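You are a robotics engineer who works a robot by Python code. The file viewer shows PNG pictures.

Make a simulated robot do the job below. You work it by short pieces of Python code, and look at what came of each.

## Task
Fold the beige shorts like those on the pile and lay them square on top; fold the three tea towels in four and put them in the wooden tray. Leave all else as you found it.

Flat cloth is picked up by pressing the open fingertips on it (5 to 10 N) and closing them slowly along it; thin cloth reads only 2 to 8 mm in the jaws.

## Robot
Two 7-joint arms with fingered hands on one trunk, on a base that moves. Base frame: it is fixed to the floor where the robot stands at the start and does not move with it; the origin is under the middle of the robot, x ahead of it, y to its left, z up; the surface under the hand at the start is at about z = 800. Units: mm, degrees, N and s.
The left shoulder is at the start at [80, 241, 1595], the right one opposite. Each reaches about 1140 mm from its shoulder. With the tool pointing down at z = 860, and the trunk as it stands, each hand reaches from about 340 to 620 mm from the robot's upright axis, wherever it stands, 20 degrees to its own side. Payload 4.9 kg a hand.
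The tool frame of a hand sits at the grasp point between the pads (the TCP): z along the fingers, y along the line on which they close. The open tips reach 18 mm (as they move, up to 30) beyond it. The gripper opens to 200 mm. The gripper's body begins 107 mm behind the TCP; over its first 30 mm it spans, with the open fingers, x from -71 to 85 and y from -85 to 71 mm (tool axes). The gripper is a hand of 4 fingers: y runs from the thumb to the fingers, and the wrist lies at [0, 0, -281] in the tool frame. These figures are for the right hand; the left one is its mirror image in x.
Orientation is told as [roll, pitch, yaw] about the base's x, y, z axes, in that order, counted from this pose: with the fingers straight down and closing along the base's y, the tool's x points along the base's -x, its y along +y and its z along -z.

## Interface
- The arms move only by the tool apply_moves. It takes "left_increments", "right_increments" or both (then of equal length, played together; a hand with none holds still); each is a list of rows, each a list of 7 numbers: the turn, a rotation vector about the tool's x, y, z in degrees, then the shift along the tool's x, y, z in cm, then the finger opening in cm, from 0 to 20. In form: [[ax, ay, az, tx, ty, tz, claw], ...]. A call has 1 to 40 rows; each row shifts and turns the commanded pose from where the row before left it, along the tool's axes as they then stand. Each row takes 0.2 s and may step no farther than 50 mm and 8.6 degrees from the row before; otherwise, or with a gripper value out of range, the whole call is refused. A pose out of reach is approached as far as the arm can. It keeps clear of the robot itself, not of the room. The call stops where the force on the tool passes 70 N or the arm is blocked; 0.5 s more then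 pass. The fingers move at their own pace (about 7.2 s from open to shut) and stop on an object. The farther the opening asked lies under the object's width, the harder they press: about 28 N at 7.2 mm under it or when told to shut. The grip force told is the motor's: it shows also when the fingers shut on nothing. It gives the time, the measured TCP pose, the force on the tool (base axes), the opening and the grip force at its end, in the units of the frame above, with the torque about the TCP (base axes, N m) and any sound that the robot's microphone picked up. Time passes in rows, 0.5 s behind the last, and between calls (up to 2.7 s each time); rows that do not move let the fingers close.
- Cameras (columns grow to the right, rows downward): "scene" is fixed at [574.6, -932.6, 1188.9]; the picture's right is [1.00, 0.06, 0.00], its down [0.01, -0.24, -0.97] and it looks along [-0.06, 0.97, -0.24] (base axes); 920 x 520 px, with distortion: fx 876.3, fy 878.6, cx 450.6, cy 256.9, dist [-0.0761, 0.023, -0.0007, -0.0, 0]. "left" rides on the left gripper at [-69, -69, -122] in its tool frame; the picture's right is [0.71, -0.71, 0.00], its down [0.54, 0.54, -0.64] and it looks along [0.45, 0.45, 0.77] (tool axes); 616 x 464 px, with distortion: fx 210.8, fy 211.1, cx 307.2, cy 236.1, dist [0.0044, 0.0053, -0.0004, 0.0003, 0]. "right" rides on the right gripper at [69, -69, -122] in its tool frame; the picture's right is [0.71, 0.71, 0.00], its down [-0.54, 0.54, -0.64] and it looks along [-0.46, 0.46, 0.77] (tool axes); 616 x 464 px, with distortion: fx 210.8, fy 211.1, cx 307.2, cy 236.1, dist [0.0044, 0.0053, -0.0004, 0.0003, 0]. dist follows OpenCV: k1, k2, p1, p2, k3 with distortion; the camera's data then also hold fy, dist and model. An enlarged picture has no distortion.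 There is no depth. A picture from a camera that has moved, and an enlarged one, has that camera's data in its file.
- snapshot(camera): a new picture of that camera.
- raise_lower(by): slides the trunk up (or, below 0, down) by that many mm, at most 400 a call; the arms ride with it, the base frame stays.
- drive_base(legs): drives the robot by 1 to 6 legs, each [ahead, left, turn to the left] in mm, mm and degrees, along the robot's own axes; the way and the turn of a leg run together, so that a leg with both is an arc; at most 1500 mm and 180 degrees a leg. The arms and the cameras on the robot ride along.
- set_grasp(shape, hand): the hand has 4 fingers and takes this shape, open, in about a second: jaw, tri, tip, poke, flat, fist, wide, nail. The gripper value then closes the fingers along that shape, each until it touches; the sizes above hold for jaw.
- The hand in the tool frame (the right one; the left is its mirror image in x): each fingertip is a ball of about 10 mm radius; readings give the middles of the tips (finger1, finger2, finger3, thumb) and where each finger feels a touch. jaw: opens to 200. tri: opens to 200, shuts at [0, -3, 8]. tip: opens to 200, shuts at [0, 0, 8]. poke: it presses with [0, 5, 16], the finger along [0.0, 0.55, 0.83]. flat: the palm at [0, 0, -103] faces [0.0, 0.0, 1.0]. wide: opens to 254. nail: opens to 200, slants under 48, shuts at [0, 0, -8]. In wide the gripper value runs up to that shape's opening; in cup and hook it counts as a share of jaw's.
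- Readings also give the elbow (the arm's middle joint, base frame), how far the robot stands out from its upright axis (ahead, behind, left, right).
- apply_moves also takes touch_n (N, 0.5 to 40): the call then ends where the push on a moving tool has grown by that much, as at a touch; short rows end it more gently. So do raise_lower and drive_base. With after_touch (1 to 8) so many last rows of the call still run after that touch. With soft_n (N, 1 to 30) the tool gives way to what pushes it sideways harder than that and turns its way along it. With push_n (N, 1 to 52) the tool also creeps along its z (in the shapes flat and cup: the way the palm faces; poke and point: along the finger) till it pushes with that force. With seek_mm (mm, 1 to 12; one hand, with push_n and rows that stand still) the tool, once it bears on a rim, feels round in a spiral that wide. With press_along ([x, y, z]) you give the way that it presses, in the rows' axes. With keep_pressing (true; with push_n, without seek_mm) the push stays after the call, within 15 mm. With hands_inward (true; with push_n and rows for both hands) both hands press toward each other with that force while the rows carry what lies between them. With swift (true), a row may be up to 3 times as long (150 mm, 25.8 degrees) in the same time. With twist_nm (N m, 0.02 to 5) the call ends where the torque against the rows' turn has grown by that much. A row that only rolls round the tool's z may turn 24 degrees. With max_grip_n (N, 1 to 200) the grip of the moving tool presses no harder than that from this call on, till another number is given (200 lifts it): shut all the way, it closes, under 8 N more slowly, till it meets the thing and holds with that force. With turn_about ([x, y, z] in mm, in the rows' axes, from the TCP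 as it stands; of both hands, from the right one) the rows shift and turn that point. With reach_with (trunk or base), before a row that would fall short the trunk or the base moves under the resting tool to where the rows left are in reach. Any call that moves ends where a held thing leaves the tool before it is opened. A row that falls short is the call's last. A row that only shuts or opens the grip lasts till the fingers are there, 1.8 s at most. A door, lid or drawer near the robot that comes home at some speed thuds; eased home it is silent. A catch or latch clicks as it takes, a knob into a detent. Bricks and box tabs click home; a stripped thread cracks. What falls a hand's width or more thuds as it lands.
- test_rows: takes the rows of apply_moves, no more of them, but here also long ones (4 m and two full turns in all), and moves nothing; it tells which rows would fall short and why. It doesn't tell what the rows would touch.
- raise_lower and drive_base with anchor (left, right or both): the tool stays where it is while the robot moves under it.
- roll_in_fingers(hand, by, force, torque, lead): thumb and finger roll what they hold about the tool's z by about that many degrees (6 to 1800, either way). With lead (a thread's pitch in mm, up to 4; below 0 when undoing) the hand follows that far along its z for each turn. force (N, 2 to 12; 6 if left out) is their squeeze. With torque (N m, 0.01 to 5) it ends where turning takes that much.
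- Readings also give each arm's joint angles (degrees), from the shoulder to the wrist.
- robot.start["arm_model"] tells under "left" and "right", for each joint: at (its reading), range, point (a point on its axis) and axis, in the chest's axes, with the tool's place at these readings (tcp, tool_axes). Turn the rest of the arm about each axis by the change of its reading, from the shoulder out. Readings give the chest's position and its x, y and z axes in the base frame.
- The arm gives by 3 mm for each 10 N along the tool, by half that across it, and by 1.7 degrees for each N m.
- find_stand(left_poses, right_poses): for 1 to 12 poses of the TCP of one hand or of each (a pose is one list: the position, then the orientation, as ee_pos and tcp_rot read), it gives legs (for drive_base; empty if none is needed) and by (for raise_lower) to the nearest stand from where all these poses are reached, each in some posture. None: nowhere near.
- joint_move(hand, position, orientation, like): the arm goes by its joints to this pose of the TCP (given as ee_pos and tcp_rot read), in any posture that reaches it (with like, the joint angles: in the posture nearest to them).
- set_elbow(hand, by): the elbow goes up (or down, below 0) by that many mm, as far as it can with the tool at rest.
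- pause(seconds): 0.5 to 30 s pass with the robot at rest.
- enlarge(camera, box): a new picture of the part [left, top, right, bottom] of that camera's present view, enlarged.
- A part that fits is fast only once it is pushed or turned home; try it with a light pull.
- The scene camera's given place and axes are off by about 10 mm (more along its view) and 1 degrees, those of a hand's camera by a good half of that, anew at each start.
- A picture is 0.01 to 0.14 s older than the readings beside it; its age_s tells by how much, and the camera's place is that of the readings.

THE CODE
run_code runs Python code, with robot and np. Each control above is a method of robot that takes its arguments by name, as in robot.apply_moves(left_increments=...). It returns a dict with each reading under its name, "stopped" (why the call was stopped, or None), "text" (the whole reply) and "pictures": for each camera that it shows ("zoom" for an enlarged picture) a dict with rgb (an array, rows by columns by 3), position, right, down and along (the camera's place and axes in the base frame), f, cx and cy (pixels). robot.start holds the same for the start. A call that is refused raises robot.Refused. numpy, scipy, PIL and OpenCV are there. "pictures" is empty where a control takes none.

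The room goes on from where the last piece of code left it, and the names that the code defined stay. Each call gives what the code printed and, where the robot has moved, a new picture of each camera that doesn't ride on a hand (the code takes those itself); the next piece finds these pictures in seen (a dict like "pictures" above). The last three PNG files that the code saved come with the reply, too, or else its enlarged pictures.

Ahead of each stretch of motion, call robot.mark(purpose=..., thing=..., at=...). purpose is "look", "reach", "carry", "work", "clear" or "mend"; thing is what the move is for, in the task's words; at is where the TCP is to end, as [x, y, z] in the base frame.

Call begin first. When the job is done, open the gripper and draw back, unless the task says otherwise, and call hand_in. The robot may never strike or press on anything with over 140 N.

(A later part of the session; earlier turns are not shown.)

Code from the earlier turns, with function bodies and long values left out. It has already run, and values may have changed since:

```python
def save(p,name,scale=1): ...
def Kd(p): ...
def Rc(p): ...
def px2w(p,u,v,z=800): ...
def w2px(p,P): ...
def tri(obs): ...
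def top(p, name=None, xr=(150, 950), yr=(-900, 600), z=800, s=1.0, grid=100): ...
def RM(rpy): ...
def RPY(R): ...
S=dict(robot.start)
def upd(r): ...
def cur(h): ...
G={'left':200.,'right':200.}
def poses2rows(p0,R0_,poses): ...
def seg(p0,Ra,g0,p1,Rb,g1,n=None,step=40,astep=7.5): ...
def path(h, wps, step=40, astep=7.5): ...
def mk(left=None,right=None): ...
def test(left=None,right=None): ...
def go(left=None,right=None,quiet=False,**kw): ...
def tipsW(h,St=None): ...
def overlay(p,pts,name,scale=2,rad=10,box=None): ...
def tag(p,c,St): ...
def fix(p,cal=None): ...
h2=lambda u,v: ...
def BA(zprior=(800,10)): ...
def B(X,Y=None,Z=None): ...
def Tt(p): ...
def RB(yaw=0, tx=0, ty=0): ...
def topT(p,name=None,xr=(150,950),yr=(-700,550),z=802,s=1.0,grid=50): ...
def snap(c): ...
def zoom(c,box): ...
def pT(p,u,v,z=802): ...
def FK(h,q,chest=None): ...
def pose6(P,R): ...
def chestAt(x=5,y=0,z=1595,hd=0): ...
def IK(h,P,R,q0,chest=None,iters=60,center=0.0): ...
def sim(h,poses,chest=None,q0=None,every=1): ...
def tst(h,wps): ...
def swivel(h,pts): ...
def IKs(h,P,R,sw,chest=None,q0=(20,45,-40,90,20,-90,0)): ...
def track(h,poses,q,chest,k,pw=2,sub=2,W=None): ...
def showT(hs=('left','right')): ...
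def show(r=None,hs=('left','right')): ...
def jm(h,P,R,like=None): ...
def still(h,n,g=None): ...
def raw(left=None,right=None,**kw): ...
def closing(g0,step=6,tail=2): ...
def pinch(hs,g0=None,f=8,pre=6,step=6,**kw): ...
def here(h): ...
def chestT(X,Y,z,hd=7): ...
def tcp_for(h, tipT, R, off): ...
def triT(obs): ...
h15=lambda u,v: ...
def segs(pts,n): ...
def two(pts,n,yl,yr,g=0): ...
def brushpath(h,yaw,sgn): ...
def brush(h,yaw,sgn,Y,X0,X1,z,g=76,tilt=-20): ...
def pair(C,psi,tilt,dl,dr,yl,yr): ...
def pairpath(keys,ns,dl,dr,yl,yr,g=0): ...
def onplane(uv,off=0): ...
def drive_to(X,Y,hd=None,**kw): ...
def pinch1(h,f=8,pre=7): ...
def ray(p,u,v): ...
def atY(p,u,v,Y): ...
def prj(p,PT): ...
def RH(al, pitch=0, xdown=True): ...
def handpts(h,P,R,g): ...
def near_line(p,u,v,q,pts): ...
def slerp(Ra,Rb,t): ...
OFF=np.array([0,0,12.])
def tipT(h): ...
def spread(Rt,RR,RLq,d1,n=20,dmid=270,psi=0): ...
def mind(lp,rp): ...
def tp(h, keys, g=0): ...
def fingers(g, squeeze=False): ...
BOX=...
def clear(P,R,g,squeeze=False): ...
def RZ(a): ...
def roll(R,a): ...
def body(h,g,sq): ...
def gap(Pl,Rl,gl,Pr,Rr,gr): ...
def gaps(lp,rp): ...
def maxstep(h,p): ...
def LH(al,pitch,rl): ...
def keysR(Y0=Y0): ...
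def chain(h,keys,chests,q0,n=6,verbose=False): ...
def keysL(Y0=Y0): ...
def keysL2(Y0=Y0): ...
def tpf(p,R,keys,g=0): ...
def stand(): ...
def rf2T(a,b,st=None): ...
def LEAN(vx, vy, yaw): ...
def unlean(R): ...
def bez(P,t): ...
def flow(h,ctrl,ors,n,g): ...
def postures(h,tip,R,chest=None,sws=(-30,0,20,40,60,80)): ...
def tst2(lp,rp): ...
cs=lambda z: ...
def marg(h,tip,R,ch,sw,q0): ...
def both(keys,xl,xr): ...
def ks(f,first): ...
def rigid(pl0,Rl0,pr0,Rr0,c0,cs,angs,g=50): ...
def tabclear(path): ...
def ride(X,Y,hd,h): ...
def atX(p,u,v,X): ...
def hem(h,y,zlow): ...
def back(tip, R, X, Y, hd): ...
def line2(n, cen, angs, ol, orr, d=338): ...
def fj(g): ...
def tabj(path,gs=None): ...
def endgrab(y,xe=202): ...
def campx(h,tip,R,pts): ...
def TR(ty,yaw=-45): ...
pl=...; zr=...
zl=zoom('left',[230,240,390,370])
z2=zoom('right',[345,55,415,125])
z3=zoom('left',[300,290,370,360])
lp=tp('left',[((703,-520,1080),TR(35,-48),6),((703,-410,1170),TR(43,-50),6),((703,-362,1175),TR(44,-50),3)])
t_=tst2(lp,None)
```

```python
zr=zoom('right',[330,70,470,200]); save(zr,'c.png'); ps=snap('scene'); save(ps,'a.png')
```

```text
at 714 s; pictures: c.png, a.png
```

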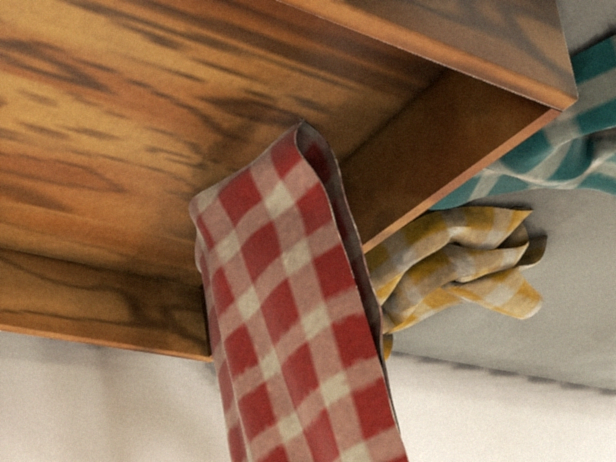

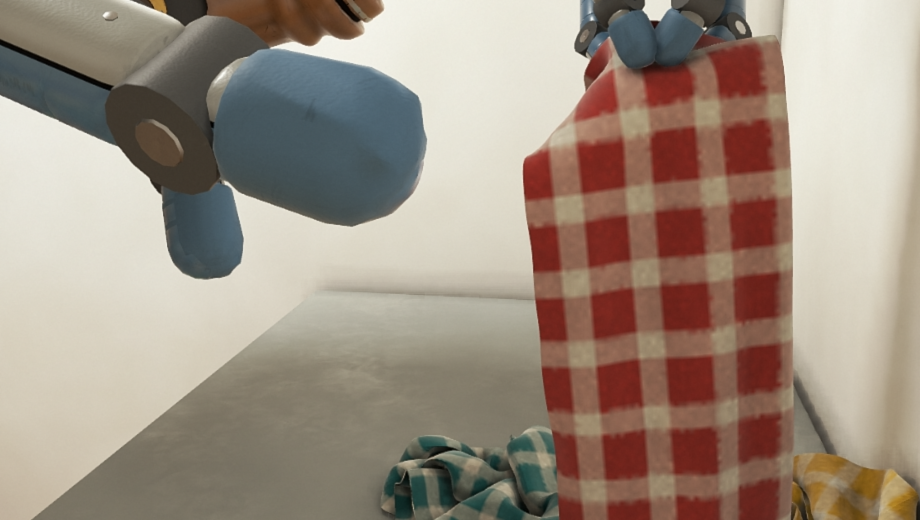

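```python
z2=zoom('right',[360,95,430,165]); save(z2,'a.png')
pl=snap('left'); topT(pl,'b.png',xr=(450,900),yr=(-450,-20),z=830,s=1.6)
print(near_line(zr,303,122,ps,[(530,220),(560,515),(585,800),(600,1000)]),near_line(zr,190,207,ps,[(793,300),(793,515),(790,800),(788,1000)]))
```

```text
(np.float64(0.3149437394555521), array([ 667., -391.,  834.])) (np.float64(0.5521831032192959), array([ 804., -355.,  777.]))
at 716 s; pictures: a.png, b.png
```

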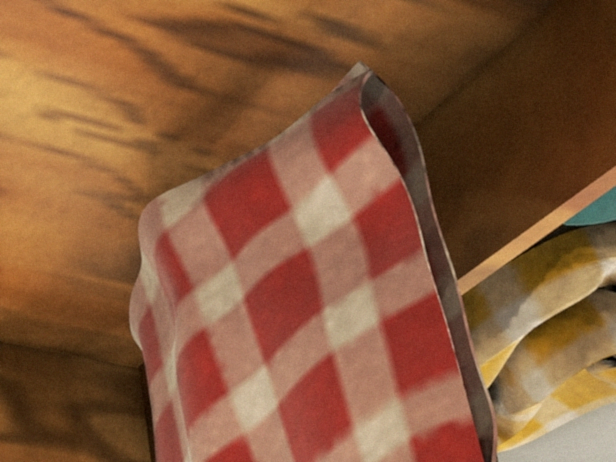

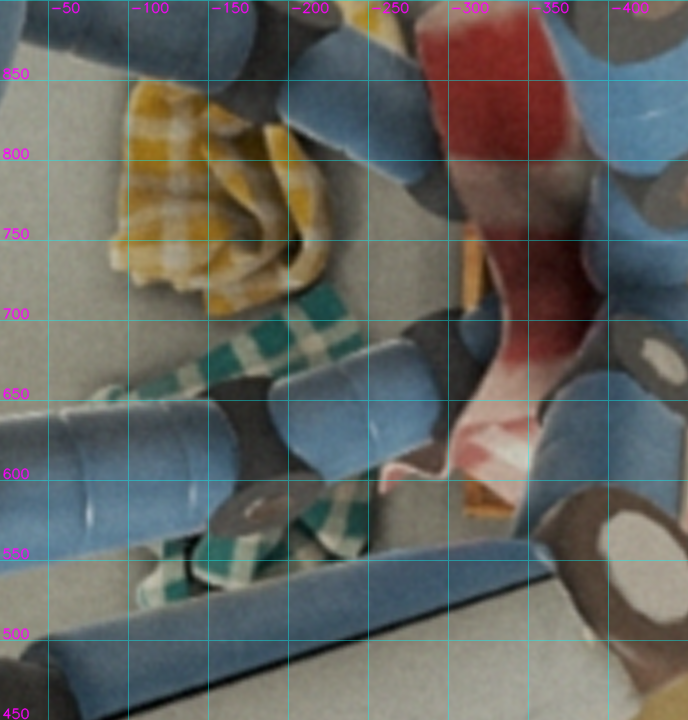

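```python
lp=tp('left',[((703,-345,1228),TR(48,-48),3),((703,-268,1228),TR(50,-48),4),((703,-268,1190),TR(48,-48),3),((703,-400,1140),TR(42,-48),7),((703,-520,1065),TR(35,-47),7),((703,-662,975),TR(24,-47),9)])
t_=tst2(lp,None);P,R=cur('right');print(t_,min(gap(a[0],a[1],0,P,R,90) for a in lp));sim('left',lp,every=6)
if t_==['every row is in reach']:
    robot.mark(purpose="work",thing="red tea towel",at=list(B(703,-662,975)))
    go(lp,None,quiet=True);showT(['left']);print(S['left_fingertips'])
    pl=snap('left'); save(pl,'b.png'); zr=zoom('right',[200,0,480,210]); save(zr,'c.png')
```

```text
['every row is in reach'] 39
left [ 702. -348. 1202.] err 0 0 q [ -22.   20.   18.  106.   43. -113.   67.] elbT [ 338. -140. 1201.]
left [ 703. -259. 1236.] err 0 0 q [  11.   20.   -9.  107.   60. -113.   71.] elbT [ 347.  -51. 1203.]
left [ 703. -316. 1177.] err 0 0 q [   7.   17.  -13.  104.   52. -106.   70.] elbT [ 332.  -69. 1195.]
left [ 703. -427. 1128.] err 0 0 q [ -1.  19. -19.  98.  44. -96.  76.] elbT [ 342. -100. 1200.]
left [ 703. -529. 1065.] err 0 0 q [-11.  24. -24.  85.  37. -86.  82.] elbT [ 370. -140. 1217.]
left [ 703. -625. 1006.] err 0 0 q [-22.  34. -27.  65.  33. -76.  88.] elbT [ 411. -205. 1258.]
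left [ 703. -657.  986.] err 0 0 q [-27.  38. -28.  55.  33. -72.  90.] elbT [ 425. -238. 1282.]
t 723.2 stopped: None baseT [  80.3 -319.7] 0.2 chest z 1609.4
  left [ 702.9 -657.8  984.6] [-16.7 -17.3 -44.8] F [-0.1, 0.6, -0.7] w 10.9 gf 16.2 elb [ 410. -245. 1273.] q [-31.  36. -19.  57.  28. -74.  87.]
[[-8.4, -2.9, 4.0], [3.5, 13.0, 6.2], [12.9, 1.8, 7.0], [-0.6, -13.1, 6.6]]
at 723 s; pictures: scene, b.png, c.png
```

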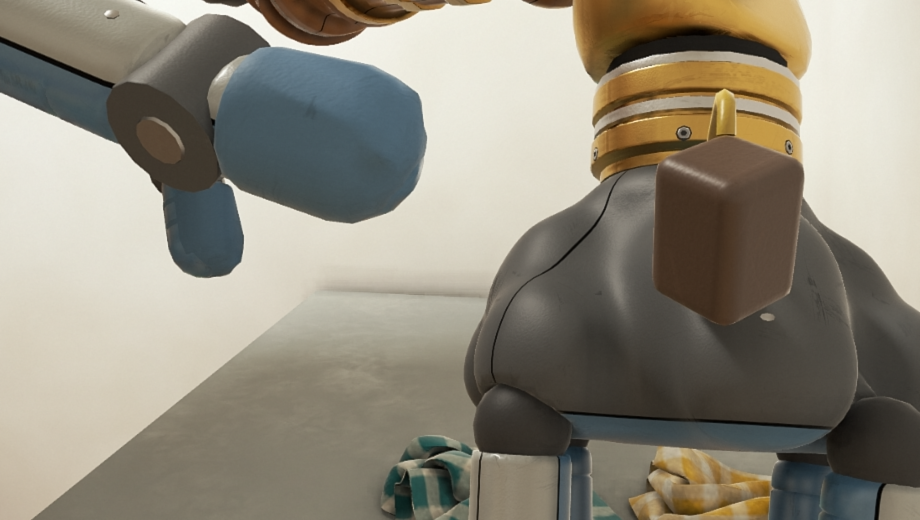

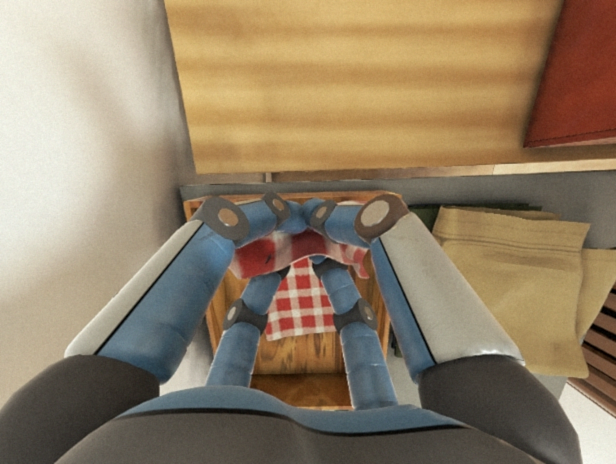

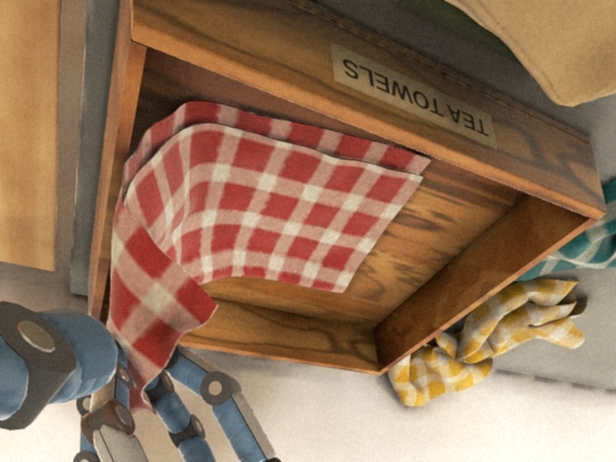

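```python
topT(zr,'c.png',xr=(570,870),yr=(-690,-300),z=813,s=2.2)
print(pT(pl,266,340,814).round(),pT(pl,335,331,814).round())
print(pT(zr,431,158,812).round(),pT(zr,422,177,815).round(),pT(zr,345,292,816).round(),pT(zr,190,101,812).round(),pT(zr,245,276,818).round())
```

```text
[ 785. -408.  814.] [ 658. -425.  814.]
[ 633. -427.  812.] [ 646. -424.  815.] [ 788. -401.  816.] [ 653. -618.  812.] [ 795. -519.  818.]
at 723 s; pictures: c.png
```

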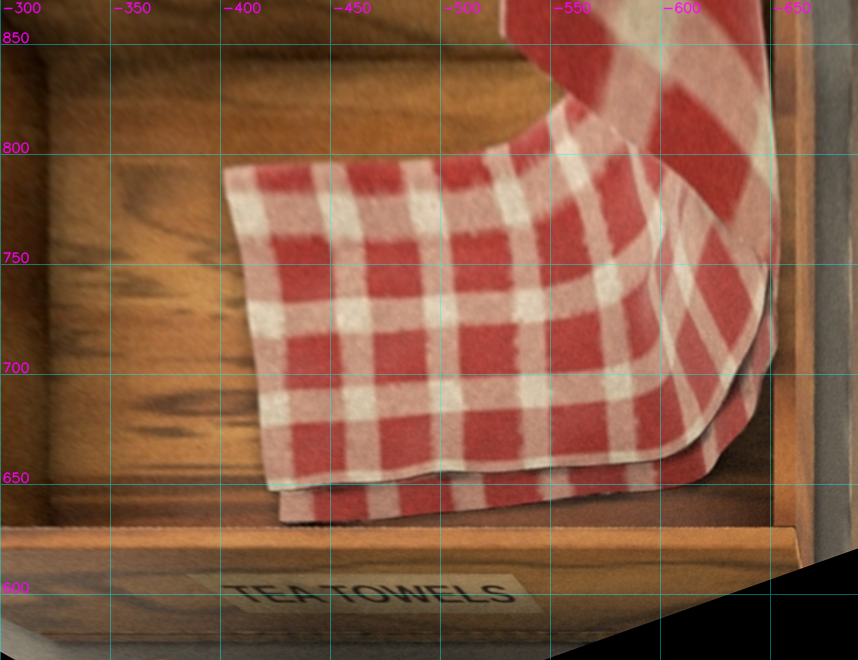

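```python
def TQ(ty,sk): return RZ(sk)@RB(-45,0,-ty)
lp=tp('left',[((714,-618,958),TQ(28,2),3),((720,-570,943),TQ(33,5),3),((720,-528,914),TQ(38,6),3),((718,-499,882),TQ(40,6),3),((717,-488,862),TQ(40,6),2)])
t_=tst2(lp,None);print(t_)
if t_==['every row is in reach']:
    robot.mark(purpose="work",thing="red tea towel",at=list(B(717,-480,840)))
    go(lp,None,quiet=True);showT(['left']);print(S['left_fingertips'])
    pl=snap('left'); save(pl,'b.png'); zr=zoom('right',[240,20,440,180]); save(zr,'c.png')
```

```text
['every row is in reach']
t 727.0 stopped: None baseT [  80.3 -319.7] 0.2 chest z 1609.4
  left [ 716.  -479.3  872. ] [-30.7 -26.9 -31.2] F [0.0, -2.1, 0.4] w 10.3 gf 12.4 elb [ 328. -135. 1196.] q [-16.  18. -10.  63.  41. -64.  63.]
[[-8.4, -2.9, 4.0], [3.3, 12.7, 8.0], [13.1, 1.4, 7.8], [-0.2, -14.3, 7.7]]
at 727 s; pictures: scene, b.png, c.png
```

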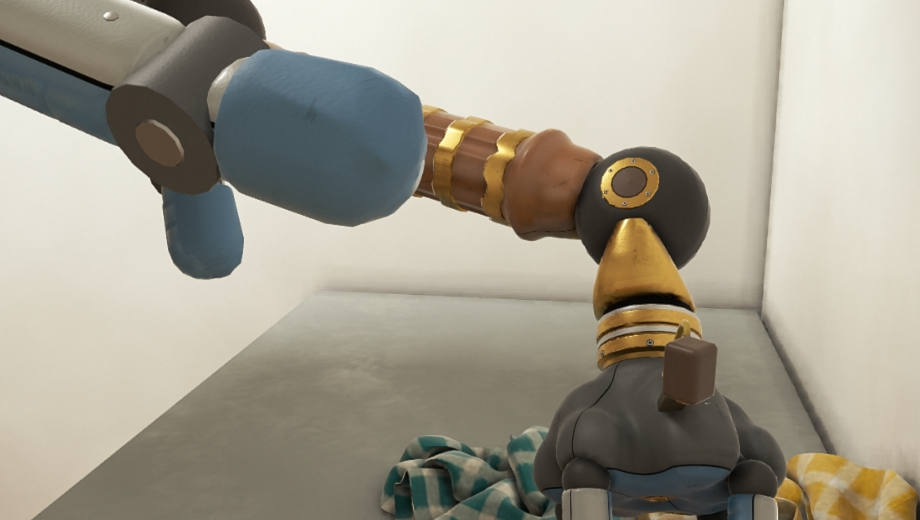

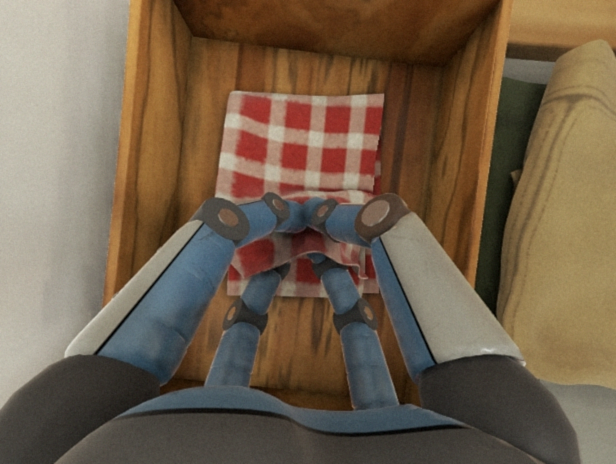

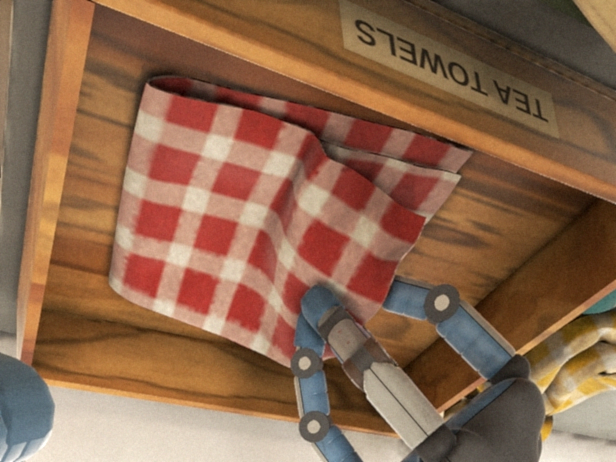

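```python
for z in (818,826): print(z,pT(pl,230,92,z).round(),pT(pl,384,94,z).round())
print('end',pT(pl,227,295,816).round(),pT(pl,378,293,813).round())
print('fold near',triT([(pl,384,94),(zr,148,82)]),'fold far',triT([(pl,230,92),(zr,112,285)]))
print('held corner',triT([(pl,368,279),(zr,427,217)]))
print(tipT('left'))
```

```text
818 [ 801. -606.  818.] [ 652. -622.  818.]
826 [ 798. -601.  826.] [ 654. -616.  826.]
end [ 783. -408.  816.] [ 633. -426.  813.]
fold near (array([ 652., -621.,  819.]), array([0.1, 0.1])) fold far (array([ 801., -606.,  816.]), array([1.1, 1.1]))
held corner (array([ 655., -445.,  843.]), array([0.9, 0.9]))
[ 716.8 -487.   862.8]
at 727 s; pictures: none, as the robot has not moved
```

```python
lp=tp('left',[((715,-471,841),TQ(40,6),3)])
go(lp,None,quiet=True)
robot.mark(purpose="clear",thing="red tea towel",at=list(B(712,-420,930)))
raw(left=still('left',2,26));print(S['left_fingertips'])
lp=tp('left',[((711,-428,850),TQ(38,6),3),((710,-420,890),TQ(30,6),3),((712,-440,940),TQ(25,6),3)],26)
def clj(path):
    out={}
    for P,R,g in path:
        a=np.linspace(0,2*np.pi,16);body=np.stack([80*np.cos(a),80*np.sin(a),0*a-110],1)
        W=Tt(np.array(P)+np.vstack([fj(g),body])@R.T)
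        for k,(a,b) in BOX.items():
            d=np.linalg.norm(np.maximum(0,np.maximum(np.array(a)-W,W-np.array(b))),axis=1).min()-12
            out[k]=min(out.get(k,999),round(d))
    return out
print(clj(lp),tst2(lp,None))
go(lp,None,quiet=True);showT(['left'])
pl=snap('left'); save(pl,'b.png'); zr=zoom('right',[240,20,440,180]); save(zr,'c.png')
```

```text
t 729.2 stopped: None baseT [  80.3 -319.7] 0.2 chest z 1609.4
  left [ 714.1 -463.7  849.8] [-30.7 -27.5 -31.3] F [-0.5, -0.1, -0.8] w 26.8 gf 0.2 elb [ 326. -131. 1195.] q [-15.  18.  -9.  60.  43. -62.  59.]
[[-22.9, -0.2, 9.4], [0.1, 22.8, 8.0], [22.8, -1.1, 8.1], [0.2, -22.8, 7.7]]
{'near': 48, 'far': 71, 'right': 177, 'left': 5, 'pile': 82, 'back': 100, 'lwall': 765} ['every row is in reach']
t 731.4 stopped: None baseT [  80.3 -319.7] 0.2 chest z 1608.5
  left [ 712.3 -435.3  951.3] [-18.  -17.2 -36.3] F [1.7, -2.7, -0.6] w 26.6 gf 0.0 elb [ 327. -129. 1194.] q [-13.  18. -15.  81.  25. -84.  78.]
at 731 s; pictures: scene, b.png, c.png
```

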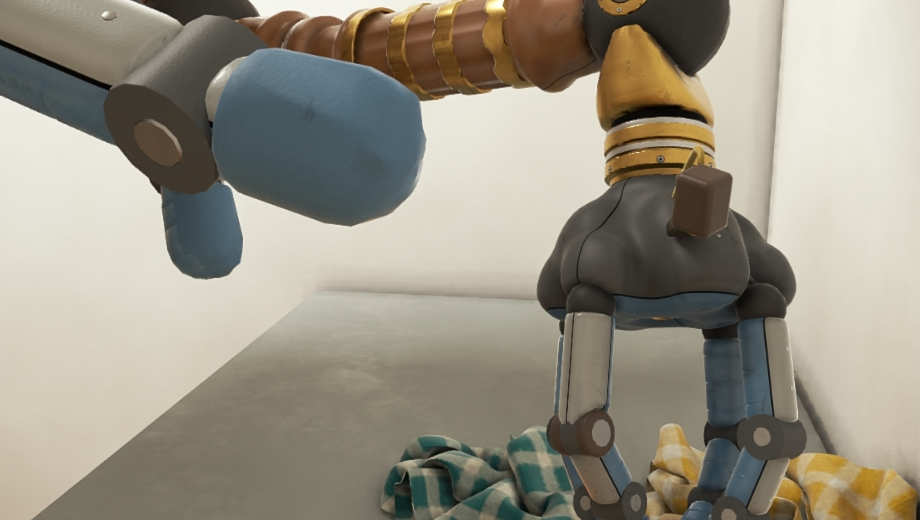

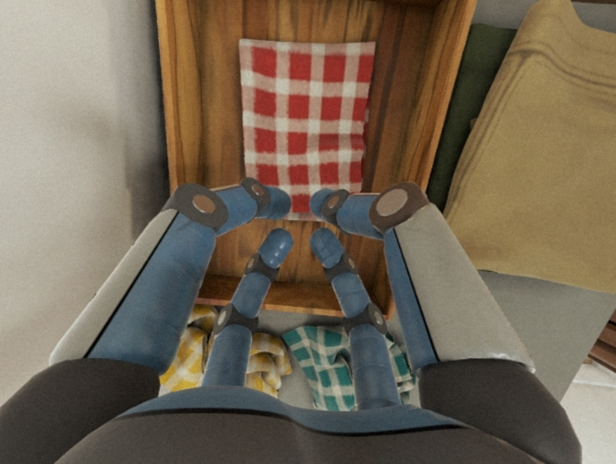

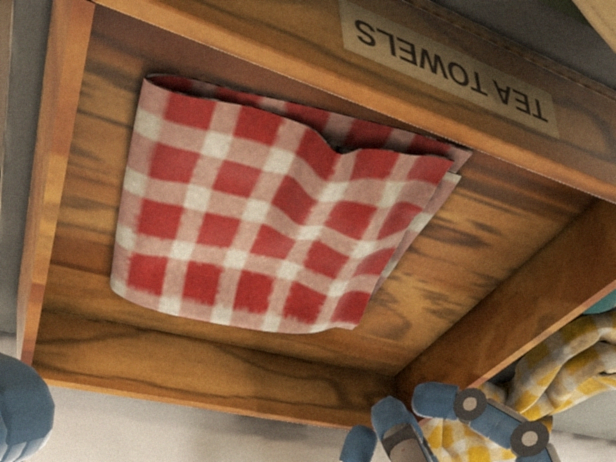

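```python
robot.mark(purpose="work",thing="red tea towel",at=list(B(724,-545,825)))
lp=flow('left',[(720,-530,930),(724,-545,836)],[np.array([0,0,-39])],13,104)
print(clj(lp),tst2(lp,None))
go(lp,None,quiet=True)
raw(left=still('left',5),push_n=6);print(tipT('left'))
lp=tp('left',[((722,-535,900),RB(-39,0,-5),3),((712,-470,985),RB(-42,0,-20),4)],104)
robot.mark(purpose="clear",thing="red tea towel",at=list(B(712,-470,985)))
go(lp,None,quiet=True)
pl=snap('left'); topT(pl,'b.png',xr=(570,870),yr=(-690,-300),z=820,s=2.0); zr=zoom('right',[240,20,440,180]); save(zr,'c.png')
```

```text
{'near': 44, 'far': 33, 'right': 28, 'left': 86, 'pile': 81, 'back': 82, 'lwall': 808} ['left hand would fall short: row 13 (row 13: the arm is stretched; short by 7.0 mm and 1.0 degrees; the last pose is in reach with the trunk moved by -150.0 mm; with reach_with the robot looks for a place from which the rows are in reach)']
t 735.2 stopped: None baseT [  80.3 -319.7] 0.2 chest z 1609.6
  left [ 723.5 -545.2  850.6] [ -0.9  -0.7 -39. ] F [1.0, -1.1, 0.1] w 103.8 gf 0.1 elb [ 451. -317. 1362.] q [-37.  52. -23.  11.  21. -61.  92.]
[ 723.5 -545.4  838.6]
at 737 s; pictures: scene, b.png, c.png
```

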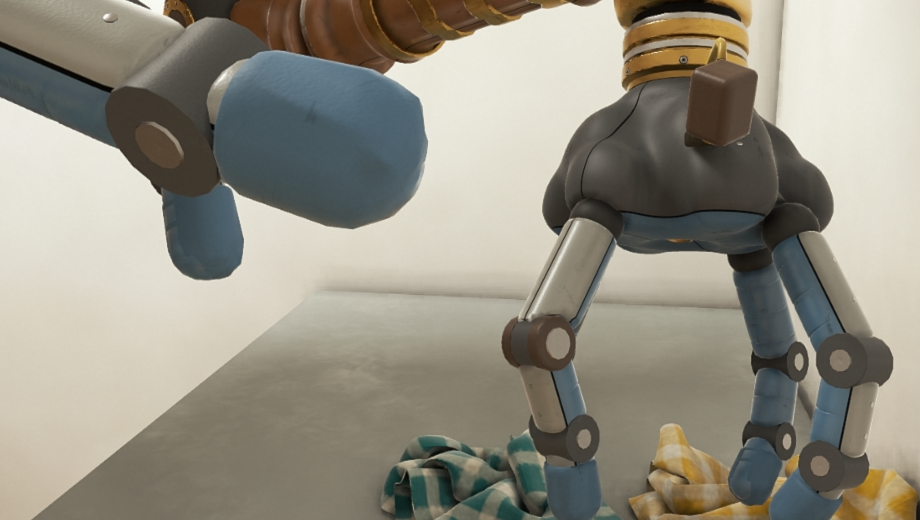

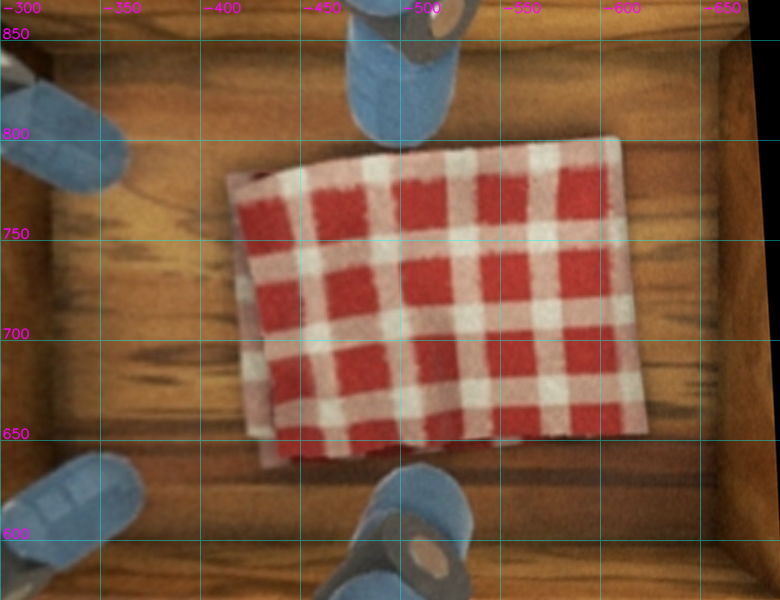

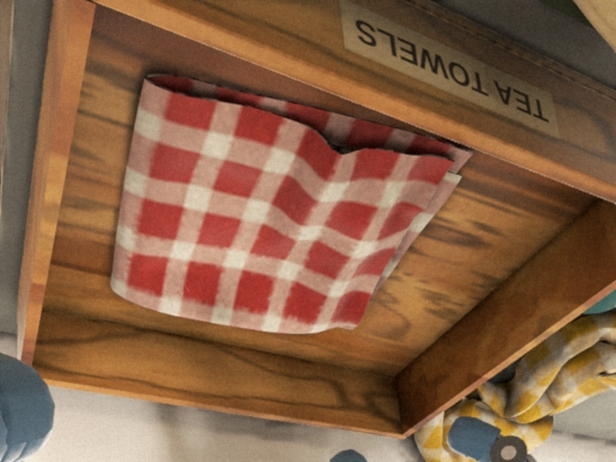

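```python
showT()
zs=zoom('scene',[370,410,640,520]); save(zs,'a.png')
pl=snap('left'); save(pl,'b.png')
zr=zoom('right',[450,20,580,150]); save(zr,'c.png')
```

```text
t 737.4 stopped: None baseT [  80.3 -319.7] 0.2 chest z 1609.2
  left [ 711.9 -465.1  998.1] [-15.  -13.2 -40.6] F [0.5, 1.2, -0.8] w 103.8 gf 0.0 elb [ 362. -144. 1213.] q [-14.  23. -20.  81.  24. -91.  83.]
  right [ 540.9 -652.9 1109.2] [ 32.7 -24.1 -32. ] F [-1.2, 1.5, 1.8] w 89.8 gf 0.0 elb [  79. -982. 1469.] q [ 105.   76. -135.  138.   25.  -38.   -8.]
at 737 s; pictures: a.png, b.png, c.png
```

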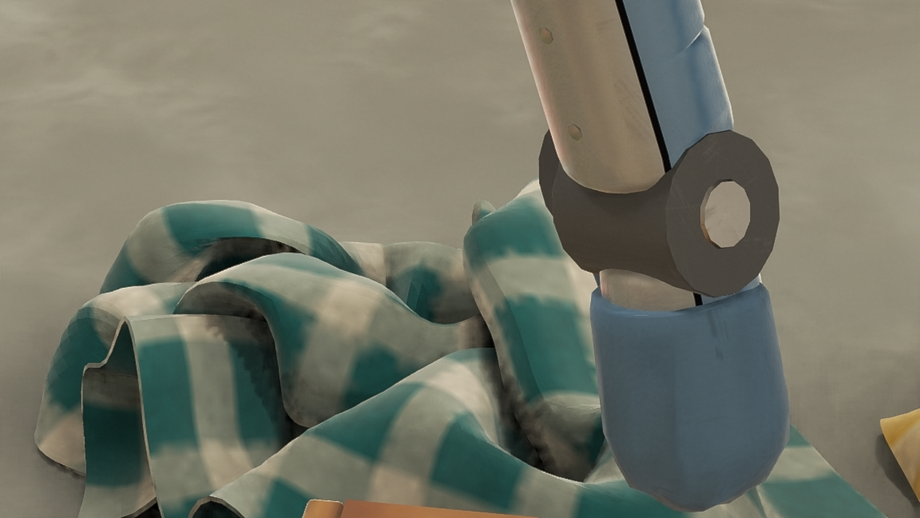

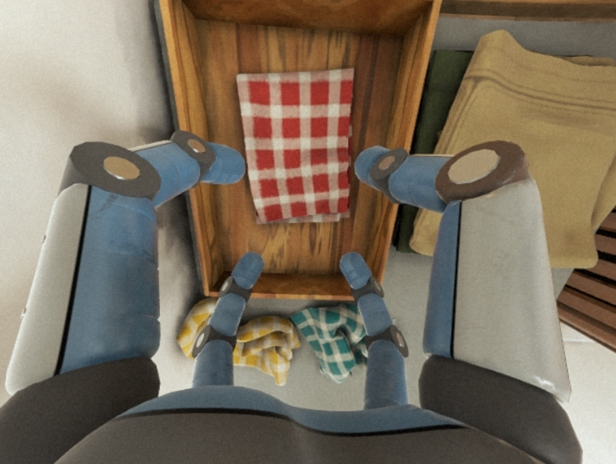

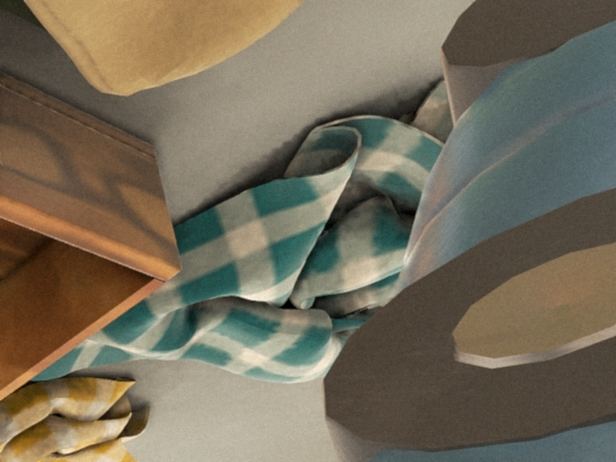

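```python
import inspect
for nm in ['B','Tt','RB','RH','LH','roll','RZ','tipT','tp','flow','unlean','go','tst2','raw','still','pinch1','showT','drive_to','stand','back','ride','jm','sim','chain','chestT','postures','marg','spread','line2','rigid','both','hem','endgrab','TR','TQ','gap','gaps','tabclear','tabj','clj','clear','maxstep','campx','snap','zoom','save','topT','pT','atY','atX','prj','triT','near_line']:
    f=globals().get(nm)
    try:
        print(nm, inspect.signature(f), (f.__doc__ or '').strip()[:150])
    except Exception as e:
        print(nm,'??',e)
print(OFF, G)
showT()
```

```text
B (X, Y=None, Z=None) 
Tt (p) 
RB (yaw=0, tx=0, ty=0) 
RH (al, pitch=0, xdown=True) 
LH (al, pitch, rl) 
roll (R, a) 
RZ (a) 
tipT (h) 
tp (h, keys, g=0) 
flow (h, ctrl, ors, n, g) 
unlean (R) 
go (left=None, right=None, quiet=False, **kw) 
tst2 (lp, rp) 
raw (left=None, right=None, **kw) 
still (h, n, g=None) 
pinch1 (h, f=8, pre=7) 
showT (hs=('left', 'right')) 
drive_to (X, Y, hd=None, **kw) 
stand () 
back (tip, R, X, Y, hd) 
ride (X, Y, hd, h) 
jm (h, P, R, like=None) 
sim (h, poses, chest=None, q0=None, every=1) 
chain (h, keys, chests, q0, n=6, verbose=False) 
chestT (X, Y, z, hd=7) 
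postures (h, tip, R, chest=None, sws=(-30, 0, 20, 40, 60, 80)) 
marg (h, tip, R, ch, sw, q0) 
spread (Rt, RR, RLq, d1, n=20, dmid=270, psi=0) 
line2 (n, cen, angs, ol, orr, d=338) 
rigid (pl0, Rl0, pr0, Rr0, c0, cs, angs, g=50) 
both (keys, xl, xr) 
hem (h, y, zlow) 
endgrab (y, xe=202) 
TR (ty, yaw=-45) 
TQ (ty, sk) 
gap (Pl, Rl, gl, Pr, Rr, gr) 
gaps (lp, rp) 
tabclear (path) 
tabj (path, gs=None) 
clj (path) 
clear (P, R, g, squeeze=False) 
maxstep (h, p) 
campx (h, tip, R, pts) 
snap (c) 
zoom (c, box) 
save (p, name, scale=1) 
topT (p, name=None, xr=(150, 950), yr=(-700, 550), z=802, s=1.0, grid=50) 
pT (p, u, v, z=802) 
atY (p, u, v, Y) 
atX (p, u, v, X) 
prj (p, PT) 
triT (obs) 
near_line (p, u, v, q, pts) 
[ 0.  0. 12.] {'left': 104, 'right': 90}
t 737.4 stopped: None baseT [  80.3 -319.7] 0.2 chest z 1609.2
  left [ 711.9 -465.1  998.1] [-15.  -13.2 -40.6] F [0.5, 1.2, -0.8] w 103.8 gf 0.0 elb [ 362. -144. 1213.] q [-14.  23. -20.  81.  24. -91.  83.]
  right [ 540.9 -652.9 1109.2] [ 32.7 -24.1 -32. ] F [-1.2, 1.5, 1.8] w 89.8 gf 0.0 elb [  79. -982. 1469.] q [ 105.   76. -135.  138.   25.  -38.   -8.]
at 737 s; pictures: none, as the robot has not moved
```

```python
ps=snap('scene'); pl=snap('left'); pr=snap('right')
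save(ps,'s.png'); save(pl,'l.png',2); save(pr,'r.png',2)
```

```text
at 737 s; pictures: s.png, l.png, r.png
```

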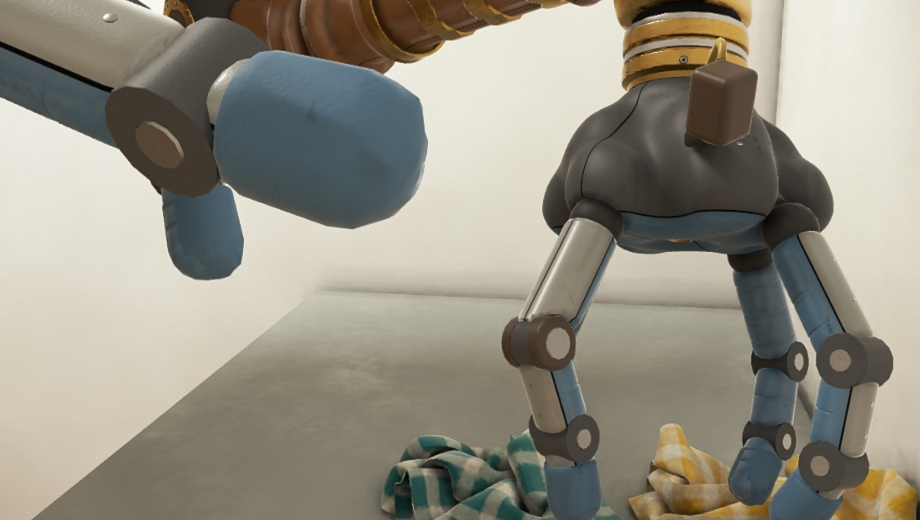

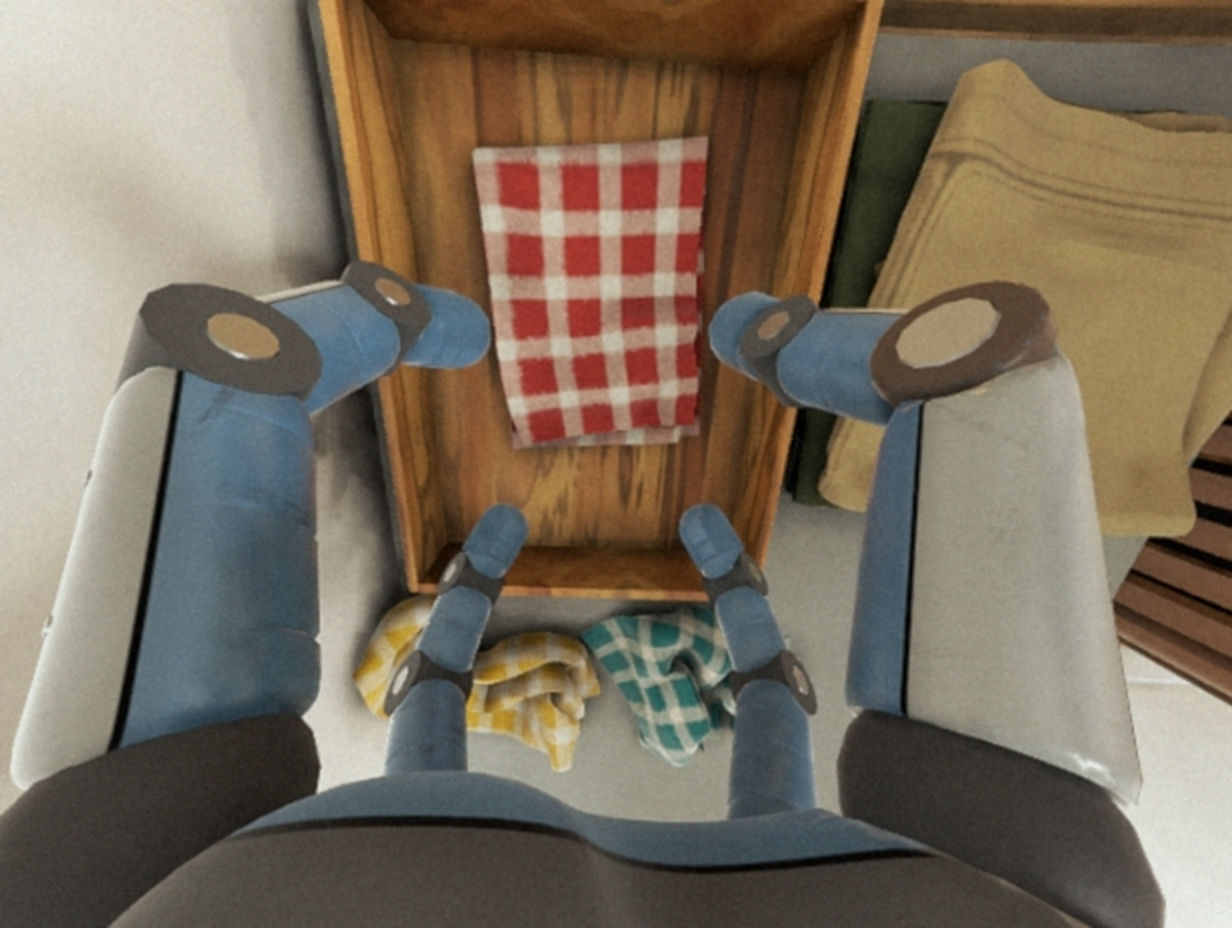

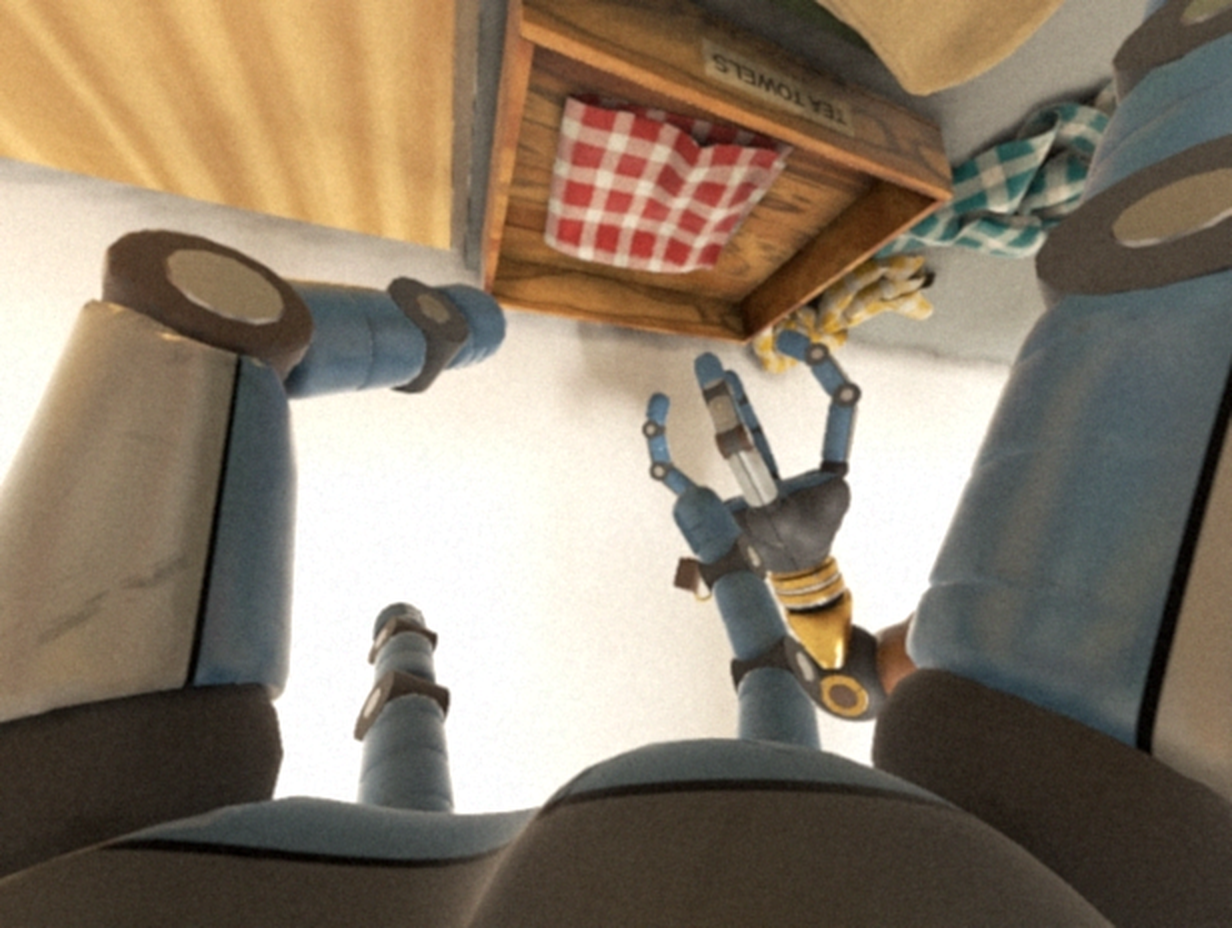

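```python
z1=zoom('left',[270,280,420,395]); save(z1,'z1.png')
z2=zoom('scene',[360,400,680,520]); save(z2,'z2.png')
z3=zoom('right',[430,20,600,150]); save(z3,'z3.png')
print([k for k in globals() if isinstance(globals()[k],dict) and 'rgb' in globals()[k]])
```

```text
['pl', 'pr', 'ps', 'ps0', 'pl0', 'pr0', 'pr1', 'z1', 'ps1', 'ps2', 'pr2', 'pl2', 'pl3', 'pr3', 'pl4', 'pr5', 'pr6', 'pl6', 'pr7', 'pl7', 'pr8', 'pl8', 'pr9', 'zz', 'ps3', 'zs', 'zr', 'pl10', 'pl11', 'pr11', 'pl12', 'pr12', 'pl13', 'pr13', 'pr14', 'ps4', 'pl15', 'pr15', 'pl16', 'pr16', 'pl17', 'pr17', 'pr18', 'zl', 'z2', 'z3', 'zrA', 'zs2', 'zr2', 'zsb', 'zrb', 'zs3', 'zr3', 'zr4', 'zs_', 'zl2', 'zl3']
at 737 s; pictures: z1.png, z2.png, z3.png
```

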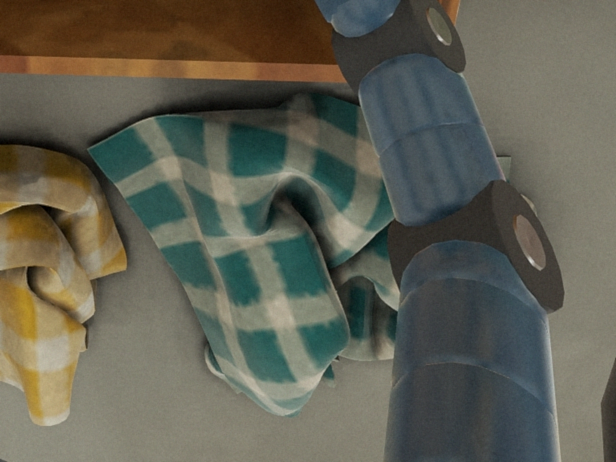

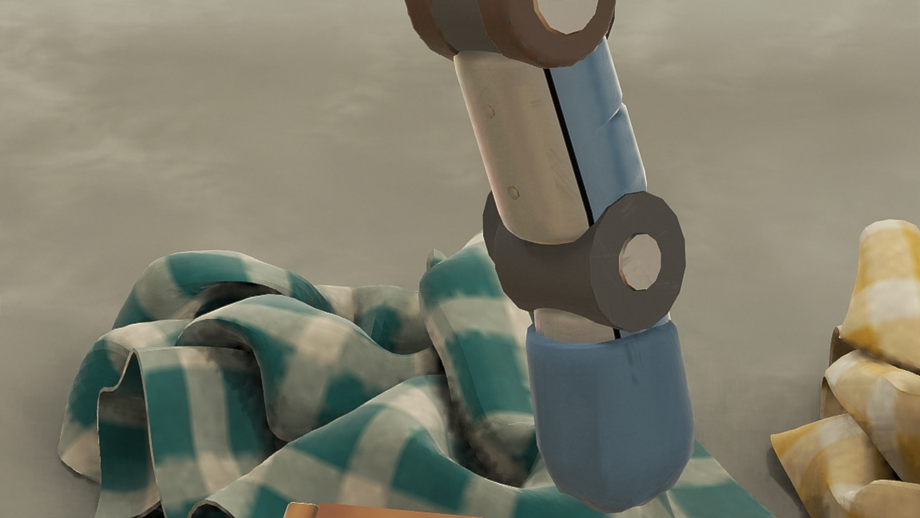

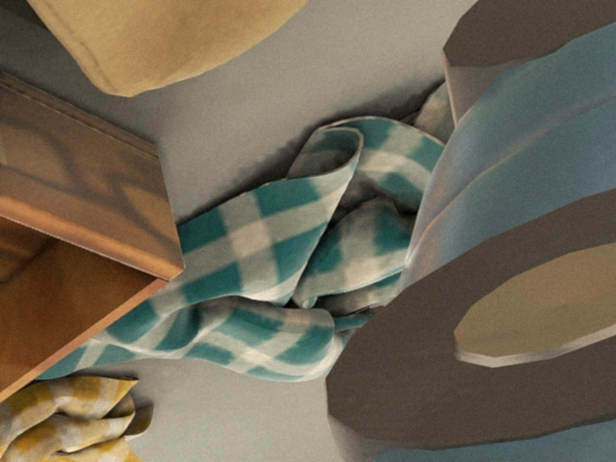

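```python
print(ride(20,-130,25,'left')[0] if isinstance(ride(20,-130,25,'left'),tuple) else ride(20,-130,25,'left'))
robot.mark(purpose='reach',thing='green tea towel',at=list(map(float,B(584,-231,1100))))
drive_to(20,-130,25)
ps=snap('scene'); pl=snap('left'); pr=snap('right')
save(pl,'l.png',2); save(pr,'r.png',2)
```

```text
[656.1  -0.8 986.8]
t 739.3 stopped: None baseT [  19.3 -130.5] 24.9 chest z 1609.2
  left [655.4  -4.4 997.5] [-14.8 -13.1 -16.1] F [-1.2, 0.4, 0.3] w 103.8 gf 0.0 elb [ 203.  145. 1213.] q [-14.  23. -20.  81.  24. -91.  83.]
  right [ 578.9 -246.8 1107.8] [ 32.8 -24.   -7.5] F [-1.7, 0.2, 1.9] w 89.8 gf 0.0 elb [ 295. -734. 1470.] q [ 105.   76. -135.  138.   25.  -37.   -8.]
at 739 s; pictures: scene, l.png, r.png
```

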